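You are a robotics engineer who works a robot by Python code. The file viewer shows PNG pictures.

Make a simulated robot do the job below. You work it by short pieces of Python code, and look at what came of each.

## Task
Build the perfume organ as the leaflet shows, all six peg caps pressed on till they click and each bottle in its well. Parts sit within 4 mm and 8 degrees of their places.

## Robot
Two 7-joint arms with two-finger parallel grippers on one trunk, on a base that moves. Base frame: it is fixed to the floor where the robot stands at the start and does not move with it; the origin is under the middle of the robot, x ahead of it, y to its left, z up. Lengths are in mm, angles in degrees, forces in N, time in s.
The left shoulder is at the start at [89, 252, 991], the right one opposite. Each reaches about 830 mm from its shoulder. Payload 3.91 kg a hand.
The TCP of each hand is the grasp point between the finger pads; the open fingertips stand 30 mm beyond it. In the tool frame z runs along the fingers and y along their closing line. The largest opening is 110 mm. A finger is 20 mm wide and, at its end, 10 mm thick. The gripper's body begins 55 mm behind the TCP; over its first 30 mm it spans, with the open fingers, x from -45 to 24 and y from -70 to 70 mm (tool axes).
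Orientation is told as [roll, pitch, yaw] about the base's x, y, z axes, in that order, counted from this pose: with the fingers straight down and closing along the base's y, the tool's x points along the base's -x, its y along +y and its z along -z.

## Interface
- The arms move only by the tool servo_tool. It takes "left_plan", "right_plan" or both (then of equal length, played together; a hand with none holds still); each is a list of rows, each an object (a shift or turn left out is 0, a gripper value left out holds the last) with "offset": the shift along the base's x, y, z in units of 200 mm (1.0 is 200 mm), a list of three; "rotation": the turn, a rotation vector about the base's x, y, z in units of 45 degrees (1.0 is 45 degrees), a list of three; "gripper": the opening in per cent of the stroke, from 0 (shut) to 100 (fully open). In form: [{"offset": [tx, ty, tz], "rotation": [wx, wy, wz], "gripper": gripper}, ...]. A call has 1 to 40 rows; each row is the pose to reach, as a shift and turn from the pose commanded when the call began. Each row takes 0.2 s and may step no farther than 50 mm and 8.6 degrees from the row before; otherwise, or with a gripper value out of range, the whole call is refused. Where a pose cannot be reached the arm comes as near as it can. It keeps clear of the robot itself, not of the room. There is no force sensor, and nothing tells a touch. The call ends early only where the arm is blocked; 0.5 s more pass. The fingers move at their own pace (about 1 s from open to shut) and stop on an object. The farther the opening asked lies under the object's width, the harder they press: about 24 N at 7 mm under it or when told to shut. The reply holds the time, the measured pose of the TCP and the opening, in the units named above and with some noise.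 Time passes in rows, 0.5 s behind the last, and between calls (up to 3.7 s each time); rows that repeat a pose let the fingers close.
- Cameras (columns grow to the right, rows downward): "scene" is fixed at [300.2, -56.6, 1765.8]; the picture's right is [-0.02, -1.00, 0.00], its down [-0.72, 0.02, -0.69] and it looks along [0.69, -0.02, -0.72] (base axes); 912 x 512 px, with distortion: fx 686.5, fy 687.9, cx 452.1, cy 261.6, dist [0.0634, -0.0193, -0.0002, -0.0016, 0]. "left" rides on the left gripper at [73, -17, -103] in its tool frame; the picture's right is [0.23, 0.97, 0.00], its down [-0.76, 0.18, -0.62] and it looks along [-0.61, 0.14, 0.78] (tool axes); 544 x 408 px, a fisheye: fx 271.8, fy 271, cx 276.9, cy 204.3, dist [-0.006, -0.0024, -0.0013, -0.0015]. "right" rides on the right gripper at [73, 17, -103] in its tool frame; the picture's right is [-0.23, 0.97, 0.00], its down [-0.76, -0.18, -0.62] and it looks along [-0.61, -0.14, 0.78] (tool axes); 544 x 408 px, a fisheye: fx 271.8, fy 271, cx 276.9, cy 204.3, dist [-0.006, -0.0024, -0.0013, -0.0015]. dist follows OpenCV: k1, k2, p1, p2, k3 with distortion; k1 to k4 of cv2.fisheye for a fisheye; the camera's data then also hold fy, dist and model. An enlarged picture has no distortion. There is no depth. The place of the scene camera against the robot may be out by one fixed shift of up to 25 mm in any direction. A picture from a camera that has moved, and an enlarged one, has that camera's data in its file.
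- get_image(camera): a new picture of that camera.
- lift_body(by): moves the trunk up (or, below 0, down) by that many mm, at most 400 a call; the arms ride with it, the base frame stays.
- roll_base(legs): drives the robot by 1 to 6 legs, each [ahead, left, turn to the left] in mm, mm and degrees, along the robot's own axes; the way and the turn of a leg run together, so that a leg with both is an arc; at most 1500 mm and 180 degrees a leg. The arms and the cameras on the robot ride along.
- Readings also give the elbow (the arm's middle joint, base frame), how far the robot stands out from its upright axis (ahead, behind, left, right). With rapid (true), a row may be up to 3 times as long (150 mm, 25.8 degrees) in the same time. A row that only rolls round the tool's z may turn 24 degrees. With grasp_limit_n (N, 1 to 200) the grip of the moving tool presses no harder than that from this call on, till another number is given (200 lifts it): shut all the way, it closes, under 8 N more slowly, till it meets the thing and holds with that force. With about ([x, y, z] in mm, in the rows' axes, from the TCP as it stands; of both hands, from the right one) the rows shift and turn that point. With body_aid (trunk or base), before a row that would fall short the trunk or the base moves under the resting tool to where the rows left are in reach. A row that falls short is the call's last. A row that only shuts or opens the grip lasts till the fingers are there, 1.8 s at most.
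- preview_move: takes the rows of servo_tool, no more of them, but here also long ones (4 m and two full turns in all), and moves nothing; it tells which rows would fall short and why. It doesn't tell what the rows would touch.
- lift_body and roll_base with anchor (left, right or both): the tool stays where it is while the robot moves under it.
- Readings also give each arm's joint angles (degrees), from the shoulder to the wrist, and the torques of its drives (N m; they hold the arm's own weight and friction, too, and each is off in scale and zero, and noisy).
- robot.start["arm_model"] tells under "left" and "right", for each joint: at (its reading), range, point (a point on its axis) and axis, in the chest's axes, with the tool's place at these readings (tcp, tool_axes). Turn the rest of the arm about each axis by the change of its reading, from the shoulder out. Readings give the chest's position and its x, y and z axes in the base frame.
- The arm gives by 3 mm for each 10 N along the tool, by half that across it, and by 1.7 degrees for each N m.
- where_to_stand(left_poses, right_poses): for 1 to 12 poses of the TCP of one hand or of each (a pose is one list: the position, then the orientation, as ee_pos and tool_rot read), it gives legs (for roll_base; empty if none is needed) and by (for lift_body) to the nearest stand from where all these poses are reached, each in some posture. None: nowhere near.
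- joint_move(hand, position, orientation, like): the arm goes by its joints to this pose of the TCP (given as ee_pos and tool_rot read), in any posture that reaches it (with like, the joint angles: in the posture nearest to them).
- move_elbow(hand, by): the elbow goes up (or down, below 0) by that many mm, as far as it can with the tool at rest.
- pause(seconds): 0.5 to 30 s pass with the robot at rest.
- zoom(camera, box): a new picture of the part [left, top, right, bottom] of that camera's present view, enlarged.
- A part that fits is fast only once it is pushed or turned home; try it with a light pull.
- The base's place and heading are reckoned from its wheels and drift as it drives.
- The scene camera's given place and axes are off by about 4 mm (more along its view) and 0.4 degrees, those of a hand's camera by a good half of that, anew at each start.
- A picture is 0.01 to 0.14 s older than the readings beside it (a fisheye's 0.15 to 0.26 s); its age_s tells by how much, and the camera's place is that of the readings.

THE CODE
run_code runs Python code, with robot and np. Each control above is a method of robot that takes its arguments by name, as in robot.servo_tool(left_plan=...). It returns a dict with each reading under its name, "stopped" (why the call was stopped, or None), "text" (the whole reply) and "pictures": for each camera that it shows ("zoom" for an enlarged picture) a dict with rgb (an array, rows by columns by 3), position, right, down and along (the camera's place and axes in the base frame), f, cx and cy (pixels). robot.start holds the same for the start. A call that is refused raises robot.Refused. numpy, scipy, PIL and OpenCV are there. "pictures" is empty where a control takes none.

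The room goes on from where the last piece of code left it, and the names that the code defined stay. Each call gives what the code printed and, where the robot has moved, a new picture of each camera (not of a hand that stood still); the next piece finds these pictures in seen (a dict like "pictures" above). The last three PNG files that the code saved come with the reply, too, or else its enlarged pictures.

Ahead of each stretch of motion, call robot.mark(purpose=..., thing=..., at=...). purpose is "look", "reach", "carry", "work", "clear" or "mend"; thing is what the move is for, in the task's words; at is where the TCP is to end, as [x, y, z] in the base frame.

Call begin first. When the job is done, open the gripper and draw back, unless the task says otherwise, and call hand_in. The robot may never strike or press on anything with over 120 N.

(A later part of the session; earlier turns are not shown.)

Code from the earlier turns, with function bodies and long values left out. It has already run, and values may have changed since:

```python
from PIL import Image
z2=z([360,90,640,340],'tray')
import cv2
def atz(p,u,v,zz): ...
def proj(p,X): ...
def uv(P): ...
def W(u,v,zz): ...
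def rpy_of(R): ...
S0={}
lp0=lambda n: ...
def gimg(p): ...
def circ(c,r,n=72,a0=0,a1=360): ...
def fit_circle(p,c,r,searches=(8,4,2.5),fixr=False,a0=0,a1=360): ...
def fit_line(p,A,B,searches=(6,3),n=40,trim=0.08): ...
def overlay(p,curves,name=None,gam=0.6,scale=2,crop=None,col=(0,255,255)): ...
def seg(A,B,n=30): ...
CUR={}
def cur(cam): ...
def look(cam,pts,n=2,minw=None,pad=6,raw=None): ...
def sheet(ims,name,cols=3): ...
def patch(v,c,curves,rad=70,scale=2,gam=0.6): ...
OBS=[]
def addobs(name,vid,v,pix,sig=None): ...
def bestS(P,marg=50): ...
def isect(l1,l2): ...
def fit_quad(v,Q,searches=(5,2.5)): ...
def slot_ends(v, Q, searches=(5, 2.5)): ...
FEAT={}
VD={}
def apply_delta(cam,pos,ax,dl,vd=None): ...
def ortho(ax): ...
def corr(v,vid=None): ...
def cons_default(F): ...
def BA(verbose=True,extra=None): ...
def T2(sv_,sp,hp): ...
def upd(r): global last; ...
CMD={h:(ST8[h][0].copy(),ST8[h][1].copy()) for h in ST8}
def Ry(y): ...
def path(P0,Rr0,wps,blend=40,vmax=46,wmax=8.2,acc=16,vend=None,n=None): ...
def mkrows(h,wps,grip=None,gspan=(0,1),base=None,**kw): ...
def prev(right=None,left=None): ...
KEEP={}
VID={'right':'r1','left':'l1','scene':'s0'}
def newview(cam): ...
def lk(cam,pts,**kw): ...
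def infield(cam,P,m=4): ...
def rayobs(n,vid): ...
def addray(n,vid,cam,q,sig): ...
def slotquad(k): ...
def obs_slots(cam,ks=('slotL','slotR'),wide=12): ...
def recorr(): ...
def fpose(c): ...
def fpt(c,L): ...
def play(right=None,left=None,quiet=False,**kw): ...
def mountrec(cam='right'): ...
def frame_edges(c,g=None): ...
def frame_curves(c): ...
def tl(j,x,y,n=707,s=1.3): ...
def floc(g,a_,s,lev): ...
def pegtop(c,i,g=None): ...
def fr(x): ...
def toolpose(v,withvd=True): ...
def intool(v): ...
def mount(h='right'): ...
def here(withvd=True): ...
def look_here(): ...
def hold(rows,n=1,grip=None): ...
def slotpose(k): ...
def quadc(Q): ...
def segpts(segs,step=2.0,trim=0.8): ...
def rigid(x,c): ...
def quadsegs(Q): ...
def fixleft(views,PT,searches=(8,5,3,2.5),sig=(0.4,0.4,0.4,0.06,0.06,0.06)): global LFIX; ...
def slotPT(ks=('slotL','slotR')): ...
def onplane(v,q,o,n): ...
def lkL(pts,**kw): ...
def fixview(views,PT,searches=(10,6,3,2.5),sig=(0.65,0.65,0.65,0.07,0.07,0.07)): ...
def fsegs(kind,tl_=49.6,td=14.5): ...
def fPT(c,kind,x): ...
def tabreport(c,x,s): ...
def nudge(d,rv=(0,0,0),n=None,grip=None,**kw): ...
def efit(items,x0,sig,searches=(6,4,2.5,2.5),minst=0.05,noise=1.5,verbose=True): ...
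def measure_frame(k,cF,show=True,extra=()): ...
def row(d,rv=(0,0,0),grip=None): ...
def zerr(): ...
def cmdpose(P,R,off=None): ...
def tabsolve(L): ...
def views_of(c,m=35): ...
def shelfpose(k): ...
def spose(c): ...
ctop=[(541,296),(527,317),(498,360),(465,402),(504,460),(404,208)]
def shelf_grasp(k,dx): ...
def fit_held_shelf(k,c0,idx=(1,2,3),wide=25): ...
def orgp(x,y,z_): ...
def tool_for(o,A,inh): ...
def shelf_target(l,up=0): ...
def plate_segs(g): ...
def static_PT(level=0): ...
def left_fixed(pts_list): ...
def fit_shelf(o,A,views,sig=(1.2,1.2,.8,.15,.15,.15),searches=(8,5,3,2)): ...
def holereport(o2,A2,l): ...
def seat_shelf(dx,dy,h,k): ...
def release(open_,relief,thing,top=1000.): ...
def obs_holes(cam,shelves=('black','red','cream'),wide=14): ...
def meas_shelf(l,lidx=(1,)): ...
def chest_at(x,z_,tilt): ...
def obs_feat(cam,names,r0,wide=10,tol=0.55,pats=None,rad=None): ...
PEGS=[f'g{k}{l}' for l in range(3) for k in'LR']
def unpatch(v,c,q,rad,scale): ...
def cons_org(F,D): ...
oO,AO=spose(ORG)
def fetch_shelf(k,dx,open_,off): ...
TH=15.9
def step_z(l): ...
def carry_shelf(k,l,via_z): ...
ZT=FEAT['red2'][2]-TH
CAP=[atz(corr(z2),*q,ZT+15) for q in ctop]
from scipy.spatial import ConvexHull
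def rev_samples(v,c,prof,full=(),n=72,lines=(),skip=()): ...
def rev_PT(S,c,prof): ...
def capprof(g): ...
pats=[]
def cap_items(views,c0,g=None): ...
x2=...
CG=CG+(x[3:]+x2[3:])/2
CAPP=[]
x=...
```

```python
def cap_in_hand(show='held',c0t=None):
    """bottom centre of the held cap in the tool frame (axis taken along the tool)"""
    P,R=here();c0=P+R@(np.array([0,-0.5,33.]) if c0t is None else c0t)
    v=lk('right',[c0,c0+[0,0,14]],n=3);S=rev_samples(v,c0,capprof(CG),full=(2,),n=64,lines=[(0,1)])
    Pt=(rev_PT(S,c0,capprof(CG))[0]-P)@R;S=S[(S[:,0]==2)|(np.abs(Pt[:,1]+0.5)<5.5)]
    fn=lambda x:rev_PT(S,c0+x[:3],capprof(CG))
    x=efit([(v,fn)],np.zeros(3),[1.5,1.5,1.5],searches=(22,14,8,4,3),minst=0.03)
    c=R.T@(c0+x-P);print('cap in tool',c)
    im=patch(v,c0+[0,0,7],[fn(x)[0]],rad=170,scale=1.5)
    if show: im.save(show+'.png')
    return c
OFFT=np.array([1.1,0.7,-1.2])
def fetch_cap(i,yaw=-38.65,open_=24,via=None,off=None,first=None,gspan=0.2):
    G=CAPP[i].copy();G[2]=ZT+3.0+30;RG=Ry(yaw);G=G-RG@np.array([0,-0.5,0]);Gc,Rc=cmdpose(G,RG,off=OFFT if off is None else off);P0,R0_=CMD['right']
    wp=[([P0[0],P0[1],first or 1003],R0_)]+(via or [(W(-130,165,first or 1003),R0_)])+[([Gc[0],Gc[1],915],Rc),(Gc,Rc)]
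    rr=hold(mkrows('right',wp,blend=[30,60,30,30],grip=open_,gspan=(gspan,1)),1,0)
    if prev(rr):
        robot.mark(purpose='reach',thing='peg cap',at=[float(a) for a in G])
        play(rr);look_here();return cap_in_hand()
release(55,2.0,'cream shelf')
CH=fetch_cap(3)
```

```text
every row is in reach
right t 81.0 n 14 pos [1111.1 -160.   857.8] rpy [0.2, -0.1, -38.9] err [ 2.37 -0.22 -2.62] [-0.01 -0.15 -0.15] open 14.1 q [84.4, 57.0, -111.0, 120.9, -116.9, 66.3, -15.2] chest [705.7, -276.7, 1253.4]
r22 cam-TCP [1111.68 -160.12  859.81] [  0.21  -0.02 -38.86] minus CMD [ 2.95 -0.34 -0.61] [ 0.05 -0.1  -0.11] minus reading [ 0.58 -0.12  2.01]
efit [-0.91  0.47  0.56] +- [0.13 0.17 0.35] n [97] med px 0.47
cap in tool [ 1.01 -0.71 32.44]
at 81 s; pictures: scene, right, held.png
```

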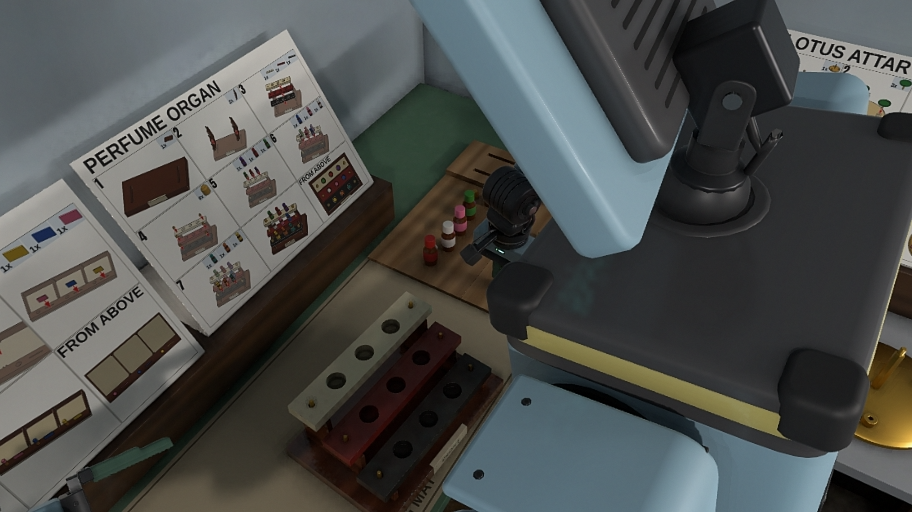

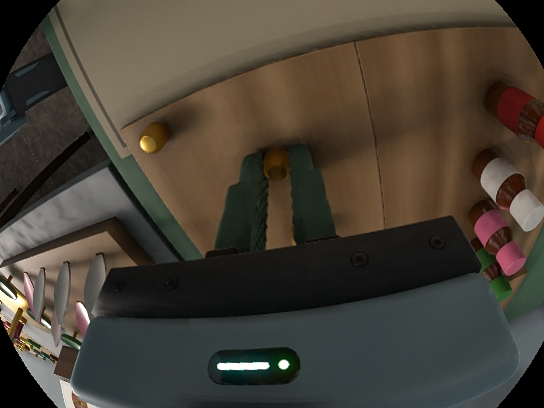

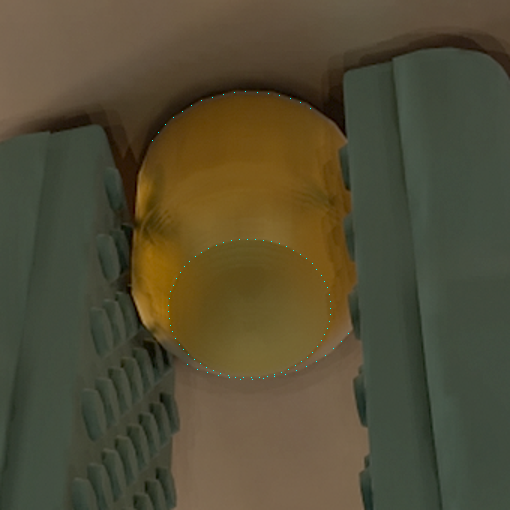

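```python
newview('scene');VID['scene']='s0';newview('left')
for i,xx in((1,-58),(2,0),(3,58)): FEAT[f'pC{i}']=orgp(xx-0.8,55,step_z(2)+TH)
WELLS=[f'p{k}{i}' for k in'BRC' for i in(1,2,3)]
old={o[0]:o[5].copy() for o in OBS if o[1]=='s0'}
for cam in('scene','left'): obs_feat(cam,WELLS,13.7,wide=8)
pats=[];PV={}
for cam in('scene','left'):
    for n in PEGS:
        c=FEAT[n];v=lk(cam,[c]);PV[cam,n]=v;pats.append(patch(v,c,[circ(c,1.95,20)[0]],rad=30,scale=4))
SD=BA(False);recorr()
for c in CUR.values(): corr(c)
print({n:(AO@(FEAT[n]-oO)).round(2).tolist() for n in WELLS+PEGS})
sheet(pats,'sheet',6)
```

```text
scene pB1 ok [-0.16  0.09  0.  ] 13.68 0.049 85
scene pB2 ok [-0.22 -0.1   0.  ] 13.67 0.051 83
scene pB3 ok [-0.16 -0.03  0.  ] 13.66 0.046 86
scene pR1 ok [-0.26 -0.08  0.  ] 13.74 0.044 78
scene pR2 ok [-0.34 -0.15  0.  ] 13.74 0.056 82
scene pR3 ok [-0.09  0.06  0.  ] 13.72 0.047 78
scene pC1 ok [-0.82  0.13  0.  ] 13.74 0.05 87
scene pC2 ok [-0.82  0.12  0.  ] 13.72 0.047 90
scene pC3 ok [-0.85  0.06  0.  ] 13.72 0.039 90
left pB1 ok [-0.01 -0.16  0.  ] 13.4 0.071 90
left pB2 ok [-0.38  0.01  0.  ] 13.37 0.098 90
left pB3 ok [-0.47  0.17  0.  ] 13.33 0.128 90
left pR1 ok [ 0.04 -0.42  0.  ] 13.4 0.081 89
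left pR2 ok [-0.23 -0.39  0.  ] 13.44 0.067 90
left pR3 ok [-0.38  0.05  0.  ] 13.41 0.067 90
left pC1 ok [-0.85  0.24  0.  ] 13.49 0.066 90
left pC2 ok [-1.65  0.75  0.  ] 13.35 0.106 90
left pC3 ok [-2.4   1.18  0.  ] 13.37 0.089 90
{'pB1': [-57.61, -55.83, 36.2], 'pB2': [0.39, -55.73, 36.18], 'pB3': [58.38, -55.72, 36.18], 'pR1': [-57.5, 1.1, 71.42], 'pR2': [0.55, 1.2, 71.41], 'pR3': [58.51, 0.9, 71.42], 'pC1': [-59.09, 55.06, 106.55], 'pC2': [-1.08, 55.04, 106.54], 'pC3': [56.96, 54.96, 106.54], 'gL0': [-105.12, -54.69, 44.92], 'gR0': [105.3, -54.63, 44.93], 'gL1': [-105.14, 0.12, 80.29], 'gR1': [105.03, 0.28, 80.29], 'gL2': [-105.15, 54.92, 115.66], 'gR2': [104.76, 55.19, 115.65]}
at 81 s; pictures: sheet.png
```

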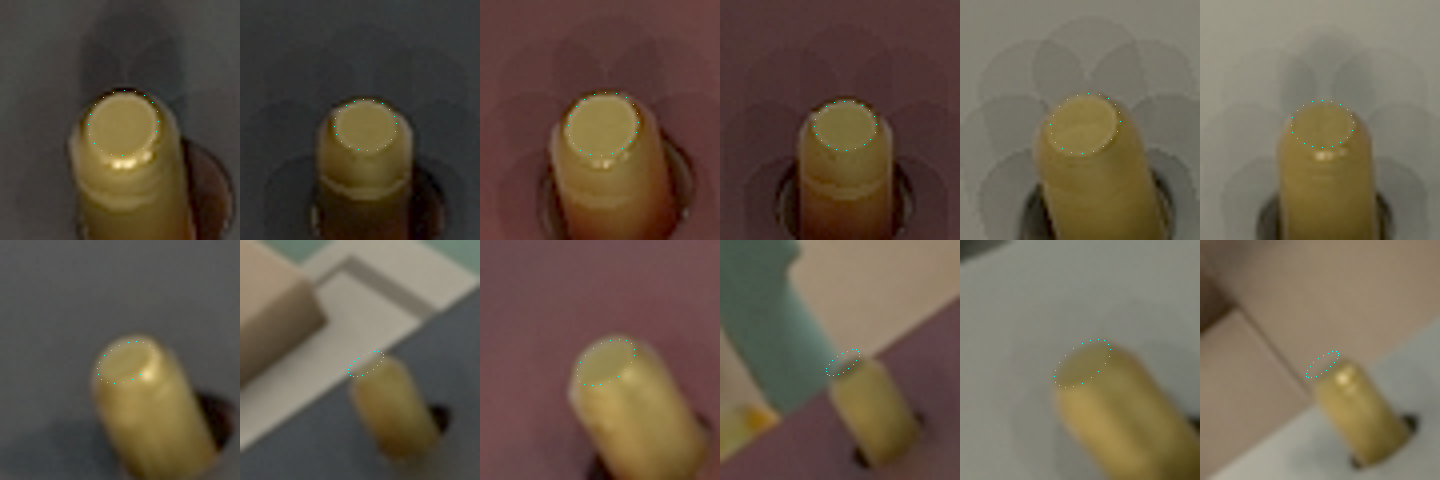

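```python
OFFO=np.array([1.8,0.6,-0.6]);YO=-38.65
def wells_PT(names,r=13.72):
    L=[circ(FEAT[n],r,48) for n in names];return np.vstack([l[0] for l in L]),np.vstack([l[1] for l in L])
def visible_right(c,r=14,half=27):
    """is a well in the right camera's free view (not behind the gripper's body or fingers)"""
    p=CUR['right'];q=proj(p,[c])[0]
    if not infield('right',c,10): return False
    if q[1]>228-(q[0]-277)*0.13: return False
    P,R=here();cam=R.T@(p['position']-P);t=R.T@(c-P);f=(30-cam[2])/(t[2]-cam[2]);h=cam+(t-cam)*f
    if h[0]<10+r*f:
        f2=(10-cam[0])/(t[0]-cam[0]) if t[0]<10 else 1;h2=cam+(t-cam)*min(f2,1)
        if abs(h2[1])<half+r*f2 or abs(h[1])<half+r*f: return False
    return True
def loc_right(names,half=22,sig=(0.8,0.8,0.8,0.08,0.08,0.08),maxn=4,wide=18):
    ns=[n for n in names if visible_right(FEAT[n],half=half)];P,_=here()
    ns=sorted(ns,key=lambda n:np.linalg.norm(FEAT[n]-P))[:maxn];print('wells used',ns)
    if not ns: return []
    vs=[lk('right',circ(FEAT[n],17,8)[0]) for n in ns];c=vs[0]['position'].copy();vid=VID['right']
    x=efit([(v,lambda x,n=n:rigid(x,c)(*wells_PT([n],13.75+x[6]))) for v,n in zip(vs,ns)],np.zeros(7),list(sig)+[0.1],(wide,10,5,3,2.5),minst=0.04)
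    VD[vid]=VD.get(vid,np.zeros(6))-x[:6]
    for v in vs: corr(v)
    corr(CUR['right'])
    return [patch(v,FEAT[n],[wells_PT([n])[0]],rad=int(18*v['f']/np.dot(FEAT[n]-v['position'],v['along'])),scale=130/int(18*v['f']/np.dot(FEAT[n]-v['position'],v['along']))) for v,n in zip(vs,ns)]
def loc_left(names,sig=(0.7,0.7,0.7,0.07,0.07,0.07)):
    newview('left');vs=[lkL([FEAT[n] for n in names],pad=14)];fixview(vs,wells_PT(names,13.45),searches=(8,5,3,2.5),sig=sig)
def cap_curves(v,c): return [rev_PT(rev_samples(v,c,capprof(CG),full=(2,),n=48,lines=[(0,1)]),c,capprof(CG))[0]]
def meas_cap(peg,lw=None):
    look_here();ims=loc_right(WELLS);P,R=here();c=P+R@CH;g=FEAT[peg]
    print('true-CMD',P-CMD['right'][0],'cap bottom minus peg top (organ axes)',AO@(c-g),'tilt',rpy_of(R)[:2])
    newview('scene');loc_left(lw or ['pB1','pB2','pR1','pR2'])
    out=[]
    for cam in('scene','left','right'):
        v=lk(cam,[g],n=3);mm=v['f']/np.dot(g-v['position'],v['along']);rad=int(mm*17)
        out.append(patch(v,(g+c)/2+[0,0,2],cap_curves(v,c)+[circ(g,1.95,20)[0],circ(g-[0,0,9],3,20)[0]],rad=rad,scale=260/rad))
    sheet(out,'a',3)
    if ims: sheet(ims,'b',4)
    return c-g
def carry_cap(peg,via_z=1008,up=4.0):
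    RT=Ry(YO);T=FEAT[peg]+[0,0,up]-RT@CH;Tc,Rc=cmdpose(T,RT,off=OFFO);P0,R0_=CMD['right']
    rr=mkrows('right',[([P0[0],P0[1],925],R0_),(W(-120,150,via_z),Rc),([Tc[0],Tc[1],via_z],Rc),(Tc,Rc)],blend=[35,50,20],acc=14)
    if prev(rr):
        robot.mark(purpose='carry',thing='peg cap',at=[float(a) for a in T-[0,0,up+9]])
        play(rr);return meas_cap(peg)
d=carry_cap('gL2',via_z=1012)
```

```text
every row is in reach
right t 84.5 n 15 pos [819.  129.2 990.7] rpy [0.2, -0.1, -38.9] err [ 2.21 -0.51 -1.87] [-0.01 -0.15 -0.15] open 14.1 q [95.3, -11.1, -96.8, 73.4, -93.0, 83.1, -1.5] chest [705.7, -276.5, 1253.1]
r23 cam-TCP [818.13 130.47 991.44] [  0.32   0.17 -38.95] minus CMD [ 1.34  0.76 -1.13] [ 0.25 -0.01 -0.2 ] minus reading [-0.87  1.27  0.74]
wells used ['pB1', 'pB2']
efit [-1.3  -0.22 -0.61  0.03  0.07 -0.06 -0.03] +- [0.35 0.39 0.49 0.07 0.07 0.07 0.05] n [44, 46] med px 0.46
true-CMD [ 2.83  0.98 -0.44] cap bottom minus peg top (organ axes) [0.51 1.13 4.15] tilt [0.34 0.1 ]
efit [ 0.17 -0.48 -0.03  0.03 -0.   -0.03] +- [0.43 0.41 0.45 0.05 0.05 0.05] n [191] med px 0.23
at 84 s; pictures: scene, right, a.png, b.png
```

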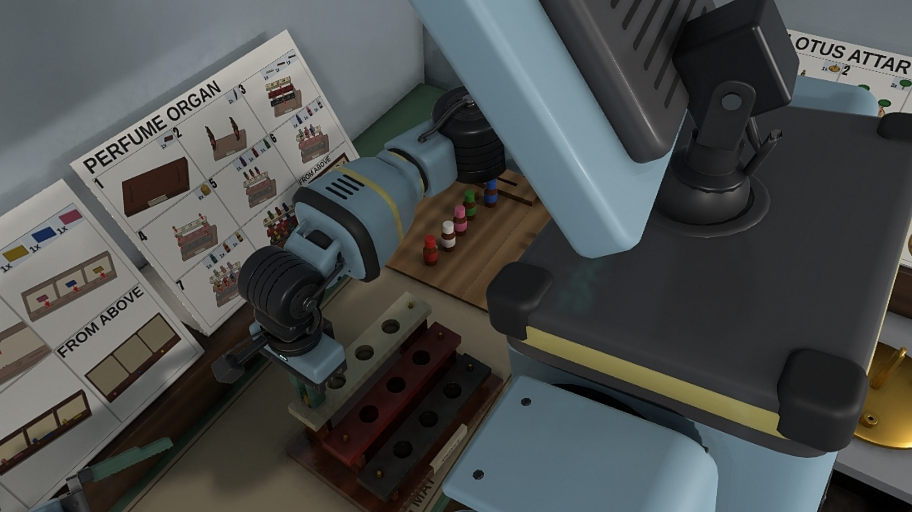

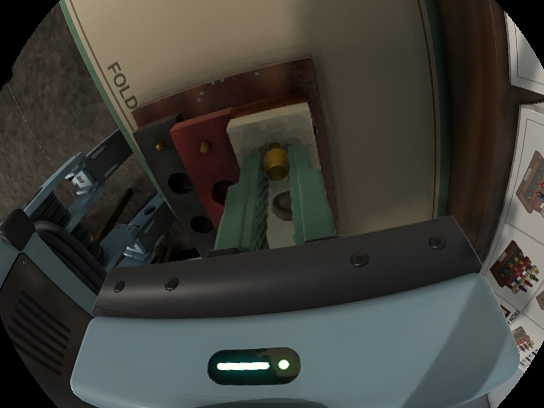

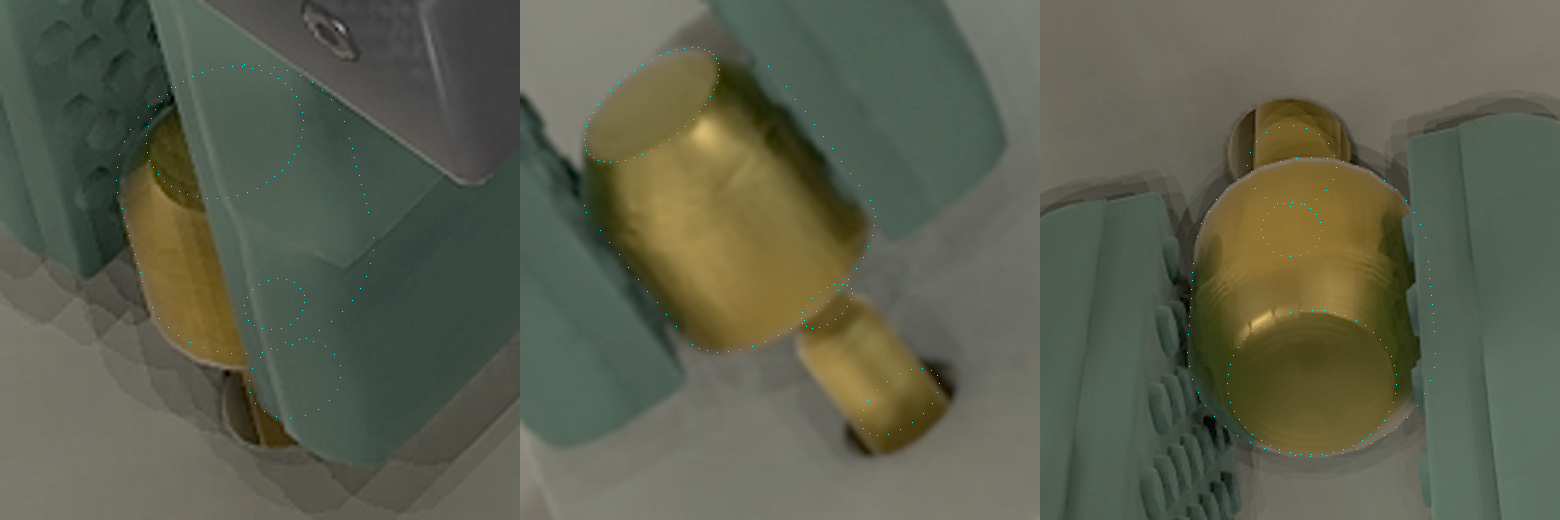

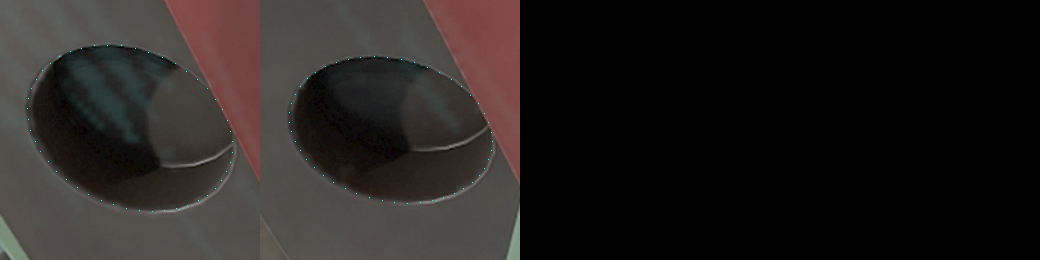

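```python
dd=-AO[0]*0.5-AO[1]*1.25
robot.mark(purpose='work',thing='peg cap',at=[float(a) for a in here()[0]+dd-[0,0,13.3]])
play([row(dd*0.8+[0,0,-1]),row(dd+[0,0,-3]),row(dd+[0,0,-6]),row(dd+[0,0,-8.5])]);print(zerr())
d=meas_cap('gL2')
```

```text
right t 85.6 n 4 pos [816.8 128.6 982.6] rpy [0.2, -0.1, -38.9] err [ 1.18 -0.45 -1.47] [-0.01 -0.15 -0.15] open 14.1 q [94.6, -11.4, -97.4, 73.0, -93.6, 82.5, -1.4] chest [706.0, -276.4, 1253.1]
-0.5328657670136181
r24 cam-TCP [816.84 129.79 983.88] [  0.31  -0.01 -38.89] minus CMD [ 1.22  0.75 -0.19] [ 0.13 -0.15 -0.14] minus reading [0.04 1.19 1.28]
wells used ['pB1', 'pB2']
efit [-1.23 -0.07 -0.31  0.02  0.06 -0.04 -0.06] +- [0.35 0.39 0.48 0.07 0.07 0.07 0.05] n [43, 43] med px 0.43
true-CMD [2.61 0.82 0.18] cap bottom minus peg top (organ axes) [ 0.03 -0.38 -3.73] tilt [ 0.33 -0.07]
efit [ 0.28 -0.37 -0.31  0.02  0.02 -0.02] +- [0.43 0.41 0.44 0.05 0.05 0.05] n [190] med px 0.24
at 86 s; pictures: scene, right, a.png, b.png
```

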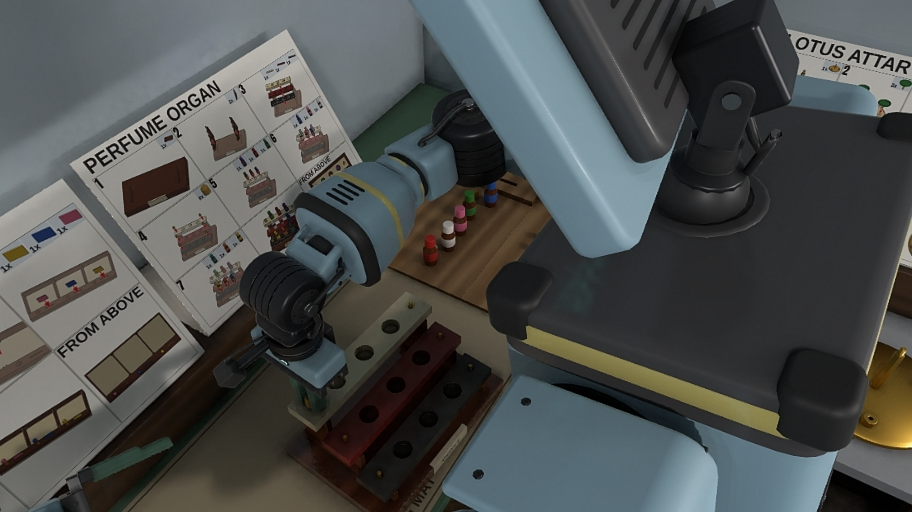

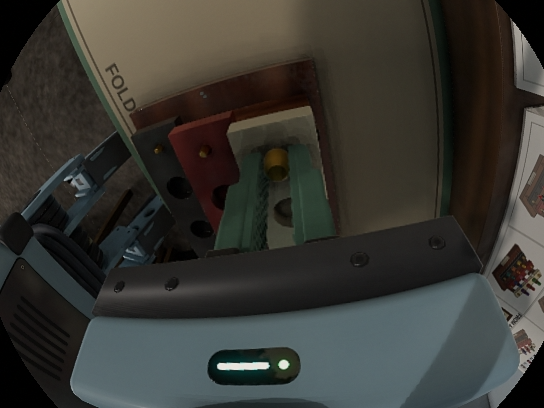

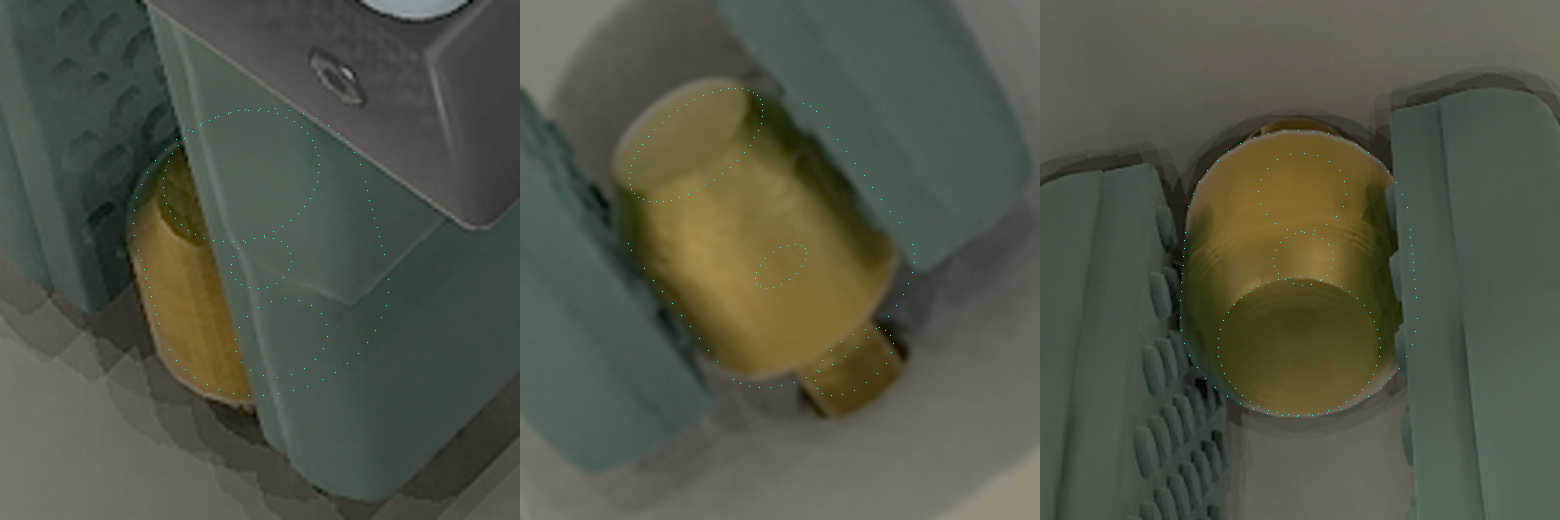

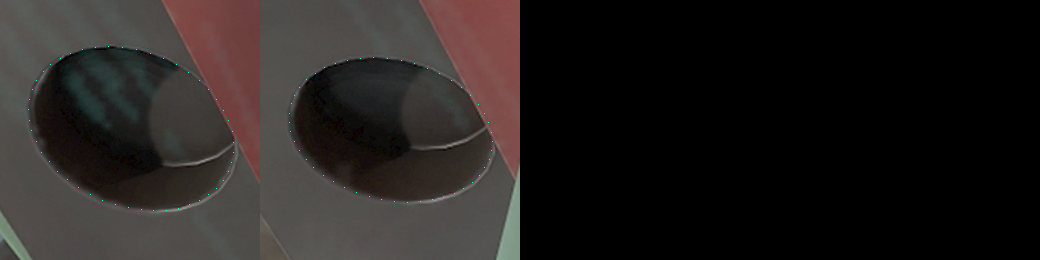

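```python
def occluded(v,Pw,P,R,half_open=7.0):
    """samples hidden by the fingers (boxes in the tool frame)"""
    o=R.T@(v['position']-P);Q=(Pw-P)@R;t=np.linspace(0.0,1,200)[None,:,None]
    dirn=(o-Q);dirn/=np.linalg.norm(dirn,axis=1)[:,None];X=Q[:,None,:]+dirn[:,None,:]*t*110
    ay=np.abs(X[...,1]+0.5)
    hit=(np.abs(X[...,0])<11)&(X[...,2]<30.8)&(X[...,2]>-56)&(ay>half_open-1.2)&(ay<half_open+15)
    hit|=(np.abs(X[...,0])<25)&(X[...,2]<-54)&(ay<71)
    return hit.any(1)
def fit_cap_ext(c,show='a',held=True,sig=(1,1,1),g=None):
    P,R=here();items=[]
    for cam in('scene','left'):
        v=lk(cam,[c+[0,0,7]],n=3);S=rev_samples(v,c,capprof(CG),full=(2,),n=64,lines=[(0,1)])
        if held: S=S[~occluded(v,rev_PT(S,c,capprof(CG))[0],P,R)]
        if len(S)>5: items.append((v,lambda x,S=S:rev_PT(S,c+x,capprof(CG))))
    x=efit(items,np.zeros(3),sig,searches=(7,5,3,2),minst=0.04)
    out=[]
    for v,f in items:
        rad=int(17*v['f']/np.dot(c-v['position'],v['along']));out.append(patch(v,c+[0,0,4],[f(x)[0]]+([circ(g,1.95,20)[0],circ(g-[0,0,9.1],3,20)[0]] if g is not None else []),rad=rad,scale=220/rad))
    sheet(out,show,2);return c+x
g=FEAT['gL2'];c=fit_cap_ext(g+d,g=g);print(AO@(c-g))
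```

```text
efit [-0.24  0.61  1.7 ] +- [0.15 0.08 0.1 ] n [12, 74] med px 0.3
[-0.54 -0.05 -2.03]
at 86 s; pictures: a.png
```

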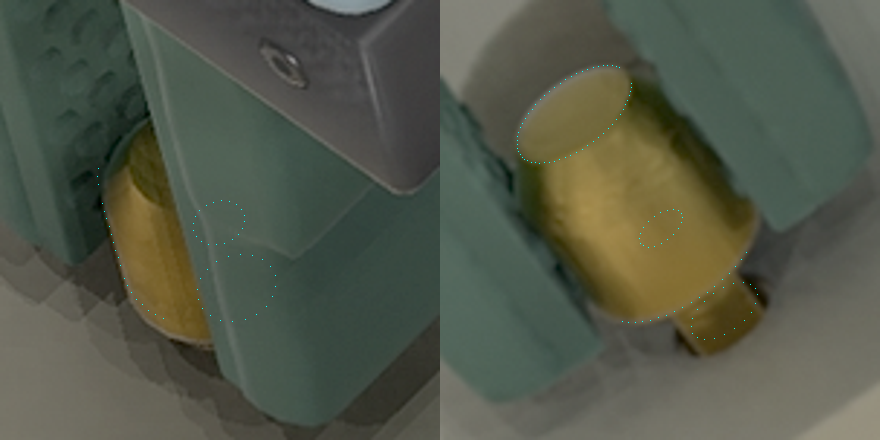

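```python
dd=AO[0]*0.25
play([row(dd+[0,0,-z_]) for z_ in(2,5,8,10.5,12.5)]);print(zerr())
look_here();newview('scene');loc_left(['pB1','pB2','pR1','pR2']);CH2=cap_in_hand('b',CH)
c=fit_cap_ext(g+[0,0,-8.5],g=g,sig=(1,1,2));print(AO@(c-g))
```

```text
right t 86.9 n 5 pos [815.6 128.9 978.5] rpy [0.4, 0.3, -38.9] err [-0.22  0.01  6.93] [ 0.4   0.03 -0.15] open 14.2 q [94.0, -11.4, -97.8, 72.7, -94.0, 81.8, -1.5] chest [705.4, -276.4, 1253.6]
7.325809833475205
r25 cam-TCP [816.87 129.57 978.7 ] [  0.41   0.27 -38.99] minus CMD [1.05 0.68 7.12] [ 0.38  0.01 -0.24] minus reading [1.27 0.67 0.2 ]
efit [ 0.09 -0.48 -0.66 -0.03  0.05  0.01] +- [0.43 0.42 0.45 0.05 0.05 0.05] n [190] med px 0.29
efit [-0.17  0.15  0.94] +- [0.12 0.15 0.32] n [92] med px 0.43
cap in tool [ 1.24 -0.69 31.5 ]
efit [-0.58  0.87  0.27] +- [0.16 0.08 0.12] n [16, 55] med px 0.32
[-1.    0.32 -8.23]
at 87 s; pictures: scene, right, b.png, a.png
```

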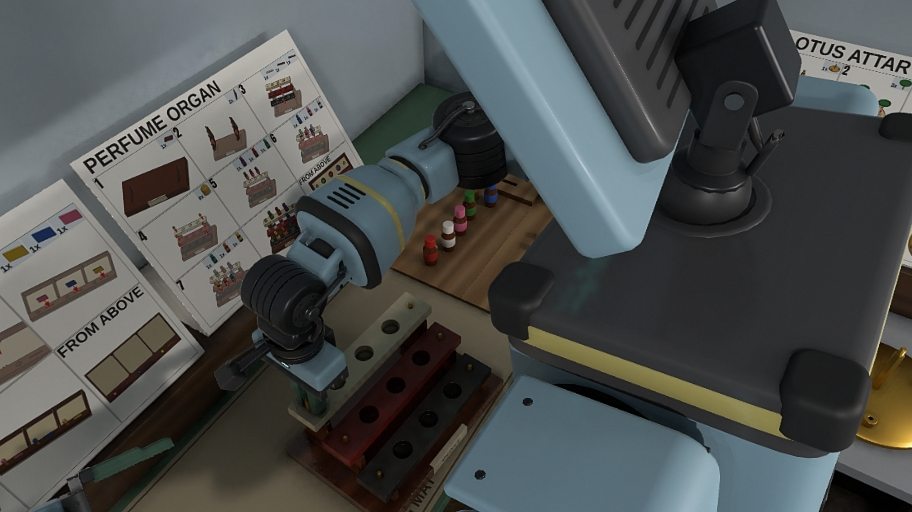

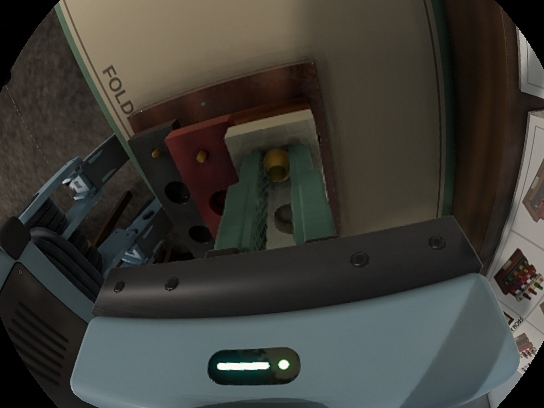

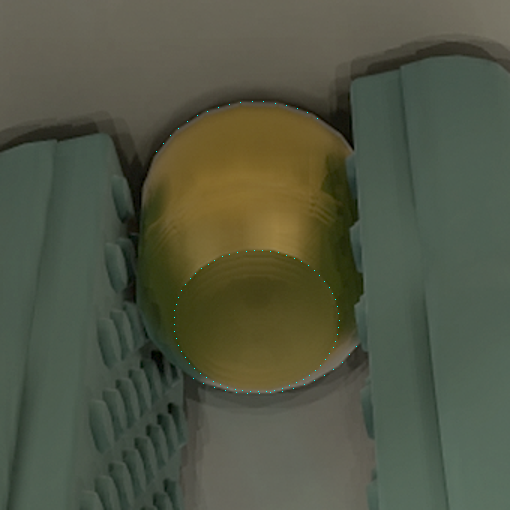

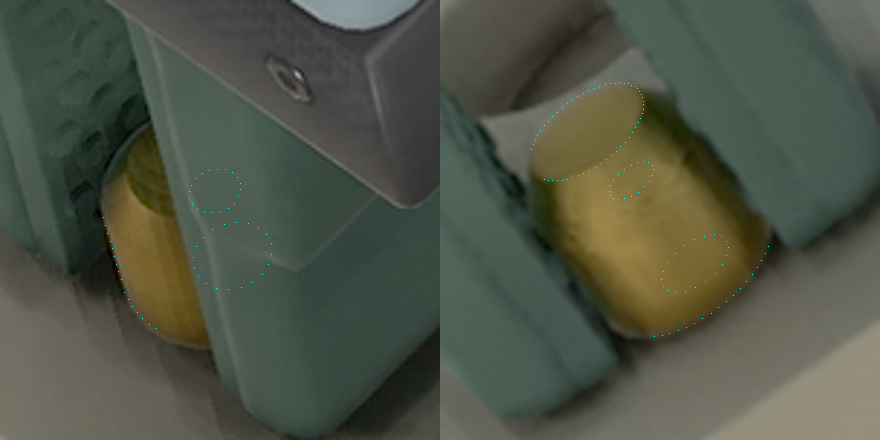

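```python
def snapshot(pts):
    newview('scene');newview('left')
    return [lk('scene',pts,n=3),lkL(pts,n=3)]
box=[g+[0,0,10],orgp(-140,95,0),orgp(-125,20,100),orgp(-140,40,0)]
sb=snapshot(box)
play([row([0,0,z_]) for z_ in(4,8,9.6,10.3)]);print(zerr())
look_here();newview('scene');loc_left(['pB1','pB2','pR1','pR2']);CH3=cap_in_hand('b',CH)
c=fit_cap_ext(g+[0,0,-7.5],g=g,sig=(1,1,2));print(AO@(c-g))
sa=snapshot(box)
sheet([overlay(v,[],scale=1) for v in(sb[0],sb[1],sa[0],sa[1])],'c',2)
a_,b_=[cv2.cvtColor(v['rgb'],cv2.COLOR_RGB2GRAY).astype(float) for v in(sb[0],sa[0])]
Image.fromarray(np.clip(128+4*(a_-b_),0,255).astype(np.uint8)).save('b.png')
```

```text
right t 88.0 n 4 pos [817.3 128.4 980.2] rpy [0.4, 0.1, -38.9] err [ 1.48 -0.49 -1.67] [ 0.27 -0.12 -0.15] open 14.1 q [94.4, -11.4, -97.7, 73.1, -93.8, 82.2, -1.3] chest [705.7, -277.1, 1253.9]
-1.7516248559009
r26 cam-TCP [818.24 129.32 979.44] [  0.44   0.07 -38.84] minus CMD [ 2.42  0.42 -2.43] [ 0.29 -0.18 -0.09] minus reading [ 0.94  0.92 -0.76]
efit [ 1.13 -0.57  0.17  0.08  0.01  0.03] +- [0.44 0.43 0.45 0.05 0.05 0.05] n [192] med px 0.43
efit [-0.19  0.12  1.57] +- [0.12 0.15 0.32] n [93] med px 0.43
cap in tool [ 1.23 -0.72 30.87]
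efit [ 0.    0.27 -0.63] +- [0.12 0.06 0.09] n [27, 71] med px 0.2
[-0.17  0.21 -8.13]
at 88 s; pictures: scene, a.png, c.png, b.png
```

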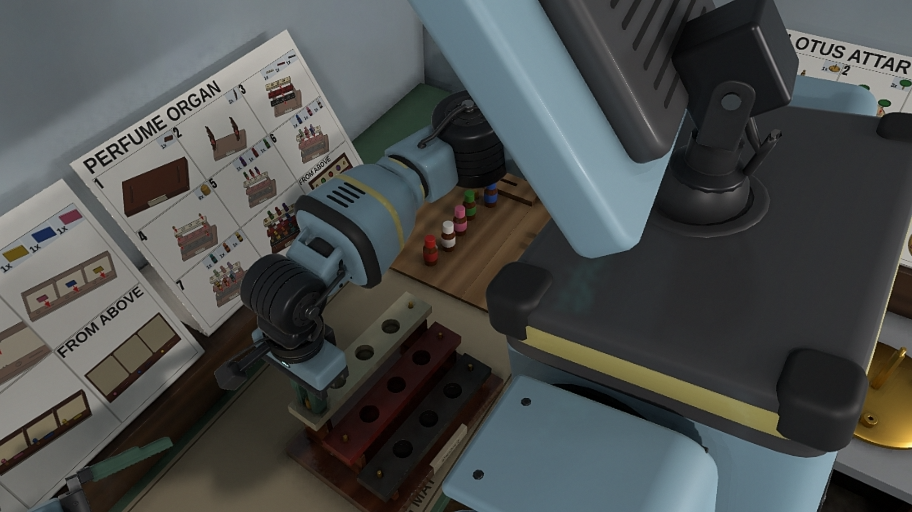

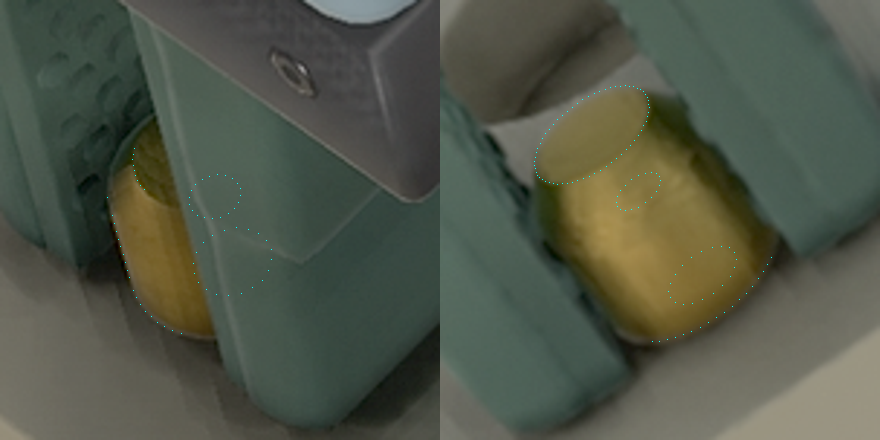

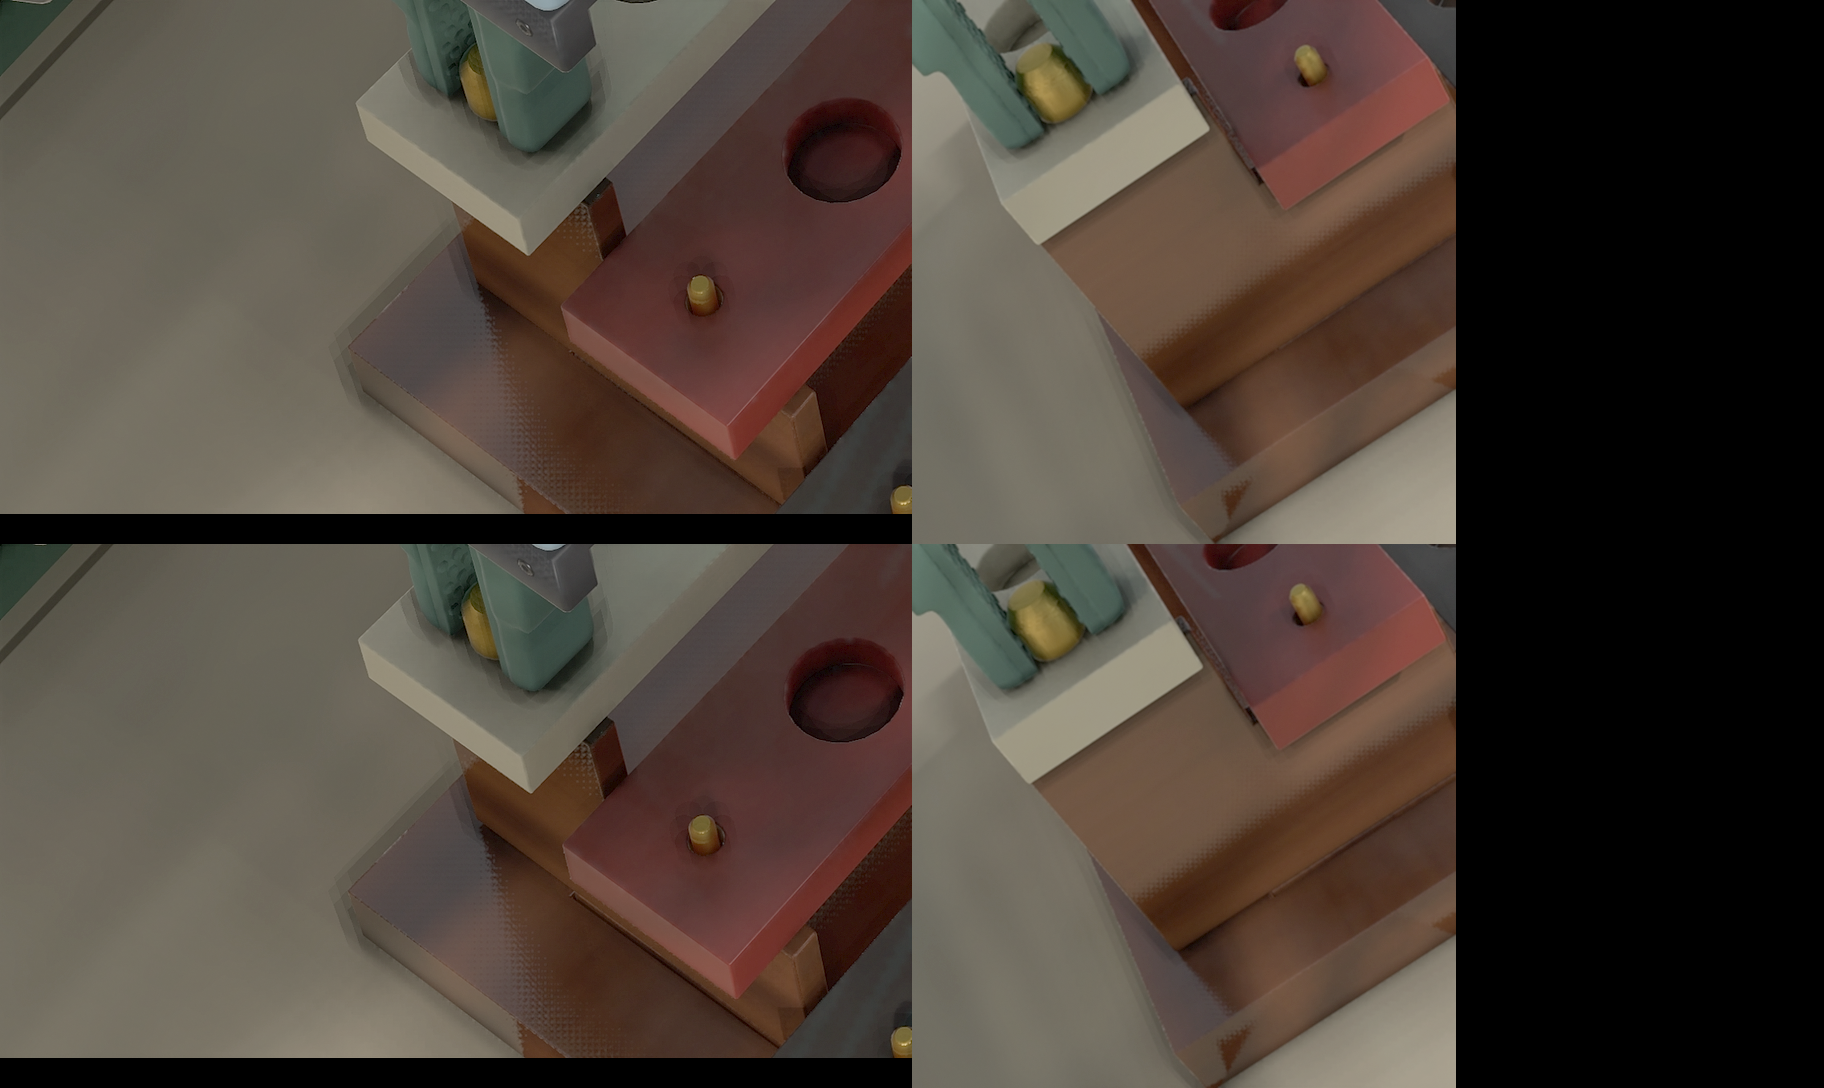

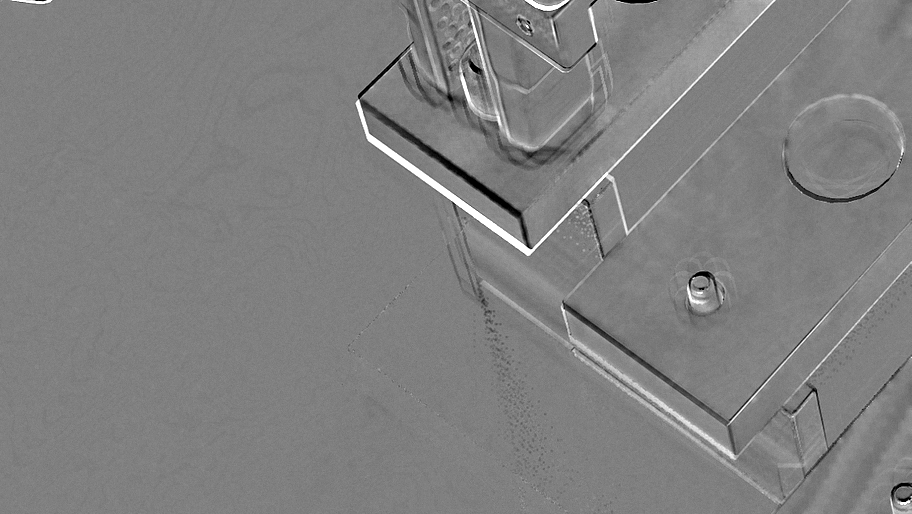

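```python
CAPPED={'gL2'}
PEGPROF=[(3.0,-8.0),(3.0,-2.6),(1.95,0)]
def remap(show='c',skip=()):
    newview('scene');pats=[];rep={}
    for n in WELLS+[p for p in PEGS if p not in CAPPED]:
        if n in skip: continue
        c=FEAT[n].copy();v=lk('scene',[c],n=2)
        if n[0]=='p':
            res=fit_circle(v,c,13.7,searches=(8,4,2.5))
            if res and abs(res[1]-13.71)<0.15 and res[2]<0.09: FEAT[n]=res[0];rep[n]=(AO@(res[0]-c))[:2].round(1).tolist()
            else: rep[n]='?'
        else:
            S=rev_samples(v,c,PEGPROF,full=(2,),n=32,lines=[(0,1)],skip=(0,));fn=lambda x:rev_PT(S,c+np.r_[x,0],PEGPROF)
            x=efit([(v,fn)],np.zeros(2),[1,1],searches=(4,3,2,1.5),minst=0.04,verbose=False);FEAT[n]=c+np.r_[x,0];rep[n]=(AO@np.r_[x,0])[:2].round(1).tolist()
            pats.append(patch(v,c,[fn(x)[0]],rad=30,scale=4))
    print('moved',rep)
    if pats and show: sheet(pats,show,6)
def set_down_release(down,open_=21,thing='peg cap'):
    P0,R0_=CMD['right']
    robot.mark(purpose='clear',thing=thing,at=[float(P0[0]),float(P0[1]),1003.])
    play([row([0,0,-down*0.7]),row([0,0,-down]),row([0,0,-down],grip=open_)],quiet=True)
set_down_release(3.0,24)
OFFT=np.array([2.2,0.2,-1.2])
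CH=fetch_cap(2,first=1008)
remap()
```

```text
every row is in reach
right t 93.0 n 17 pos [1157.9 -193.8  859.3] rpy [0.2, -0.2, -38.9] err [ 2.68 -1.25 -1.12] [-0.07 -0.23 -0.15] open 13.7 q [85.9, 65.2, -112.5, 119.4, -114.8, 63.2, -25.0] chest [705.4, -277.5, 1254.3]
r27 cam-TCP [1157.67 -191.72  859.76] [  0.25   0.01 -38.97] minus CMD [ 2.44  0.83 -0.66] [ 0.1  -0.1  -0.22] minus reading [-0.23  2.08  0.46]
efit [-0.01 -0.32  0.17] +- [0.13 0.17 0.35] n [90] med px 0.48
cap in tool [-0.2  -0.76 32.83]
moved {'pB1': [-0.1, -0.3], 'pB2': [-0.0, -0.3], 'pB3': [0.0, -0.2], 'pR1': [-0.0, -0.5], 'pR2': [0.0, -0.4], 'pR3': [0.2, -0.1], 'pC1': [0.2, -0.4], 'pC2': [0.2, -0.3], 'pC3': [0.2, -0.2], 'gL0': [-0.2, -0.5], 'gR0': [0.1, -0.1], 'gL1': [-0.2, -0.4], 'gR1': [0.2, 0.0], 'gR2': [0.2, -0.2]}
at 93 s; pictures: scene, right, held.png, c.png
```

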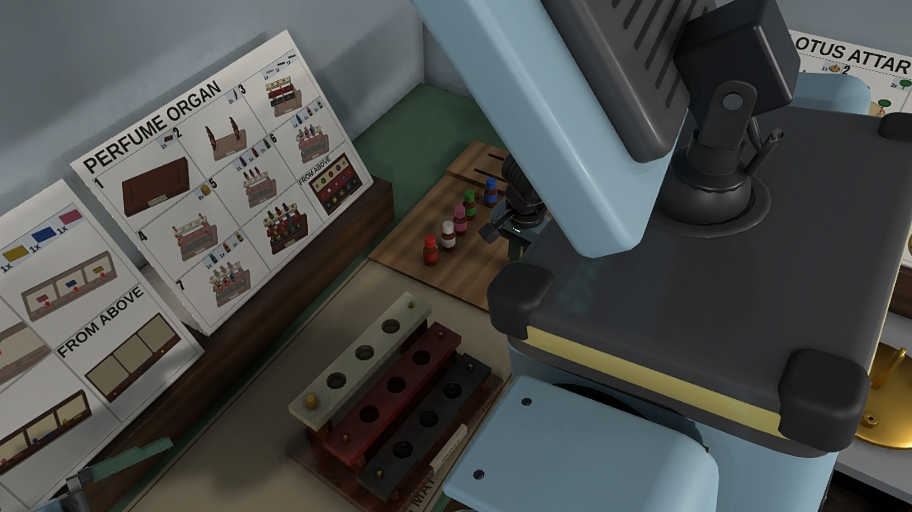

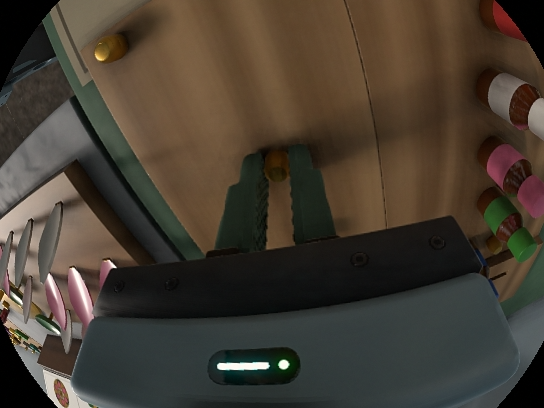

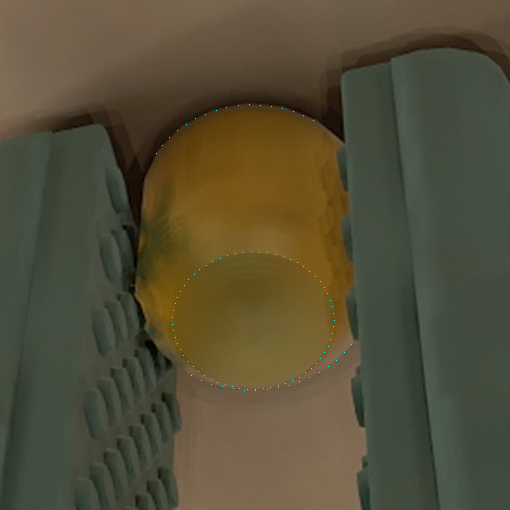

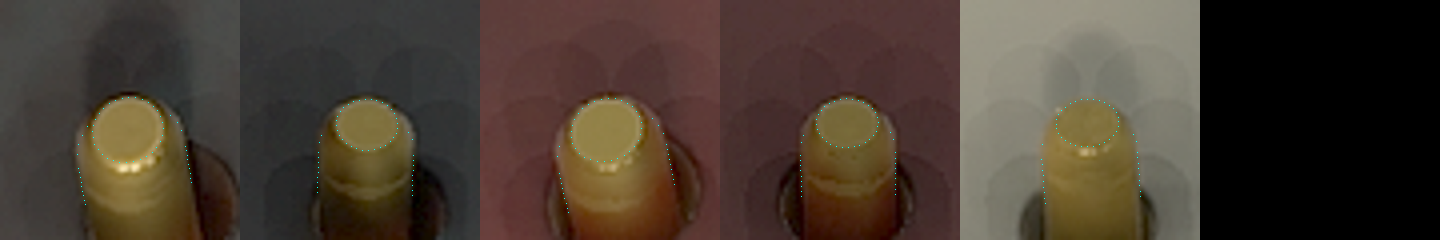

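```python
loc_left(['pR1','pR2','pC1','pC2'])
g=FEAT['gL2'];c=fit_cap_ext(g+[0,0,-9],show='c',held=False,g=g);print('cap1 rel peg',AO@(c-g),'above shelf',c[2]-FEAT['pC1'][2])
OFFO=np.array([2.4,0.8,-0.4])
def meas_cap(peg,lw=None):
    look_here();ims=loc_right(WELLS);P,R=here();c=P+R@CH;g=FEAT[peg]
    print('true-CMD',P-CMD['right'][0],'RIGHT: cap bottom minus peg top (organ axes)',AO@(c-g),'tilt',rpy_of(R)[:2])
    newview('scene');loc_left(lw or LW[peg])
    c2=fit_cap_ext(c,show='b',g=g,sig=(.6,.6,.6));print('EXT:',AO@(c2-g))
    out=[]
    for cam in('scene','left','right'):
        v=lk(cam,[g],n=3);mm=v['f']/np.dot(g-v['position'],v['along']);rad=int(mm*17)
        out.append(patch(v,(g+c)/2+[0,0,2],cap_curves(v,c)+[circ(g,1.95,20)[0]],rad=rad,scale=260/rad))
    sheet(out,'a',3)
    return c-g,c2-g
LW={'gR2':['pC1','pC2','pR1','pR2','pR3'],'gR1':['pC1','pR1','pR2','pB1','pB2'],'gR0':['pR1','pR2','pB1','pB2'],'gL1':['pC1','pC2','pB1','pB2'],'gL0':['pC1','pC2','pR1','pR2'],'gL2':['pB1','pB2','pR1','pR2']}
d,d2=carry_cap('gR2',via_z=1006)
```

```text
efit [ 0.95  0.85 -0.11  0.11  0.02  0.06] +- [0.43 0.4  0.42 0.05 0.05 0.05] n [191] med px 0.26
efit [-0.35 -0.06  0.85] +- [0.08 0.04 0.1 ] n [126, 84] med px 0.29
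cap1 rel peg [-0.24 -0.27 -8.15] above shelf 0.9539219688389267
every row is in reach
right t 95.7 n 12 pos [980.5  -1.5 992.3] rpy [0.2, -0.1, -38.9] err [ 1.06 -0.61 -0.44] [-0.01 -0.15 -0.15] open 14.0 q [97.4, 24.9, -99.3, 110.2, -95.9, 81.1, -0.4] chest [704.3, -276.6, 1254.5]
r28 cam-TCP [980.82   0.22 992.09] [  0.13   0.02 -38.98] minus CMD [ 1.38  1.11 -0.65] [ 0.02 -0.02 -0.23] minus reading [ 0.32  1.72 -0.21]
wells used ['pC3', 'pR3', 'pR2', 'pB3']
efit [-1.14  0.08 -1.78  0.07 -0.   -0.06 -0.18] +- [0.19 0.15 0.23 0.05 0.07 0.04 0.03] n [44, 47, 41, 40] med px 0.66
true-CMD [2.57 0.96 1.18] RIGHT: cap bottom minus peg top (organ axes) [0.04 0.27 5.58] tilt [ 0.08 -0.02]
efit [1.64 0.23 0.19 0.13 0.04 0.06] +- [0.42 0.36 0.41 0.04 0.05 0.05] n [237] med px 0.29
efit [-0.88  0.65  0.84] +- [0.31 0.11 0.12] n [24, 68] med px 0.3
EXT: [-1.05  0.23  6.43]
at 96 s; pictures: scene, right, c.png, b.png, a.png
```

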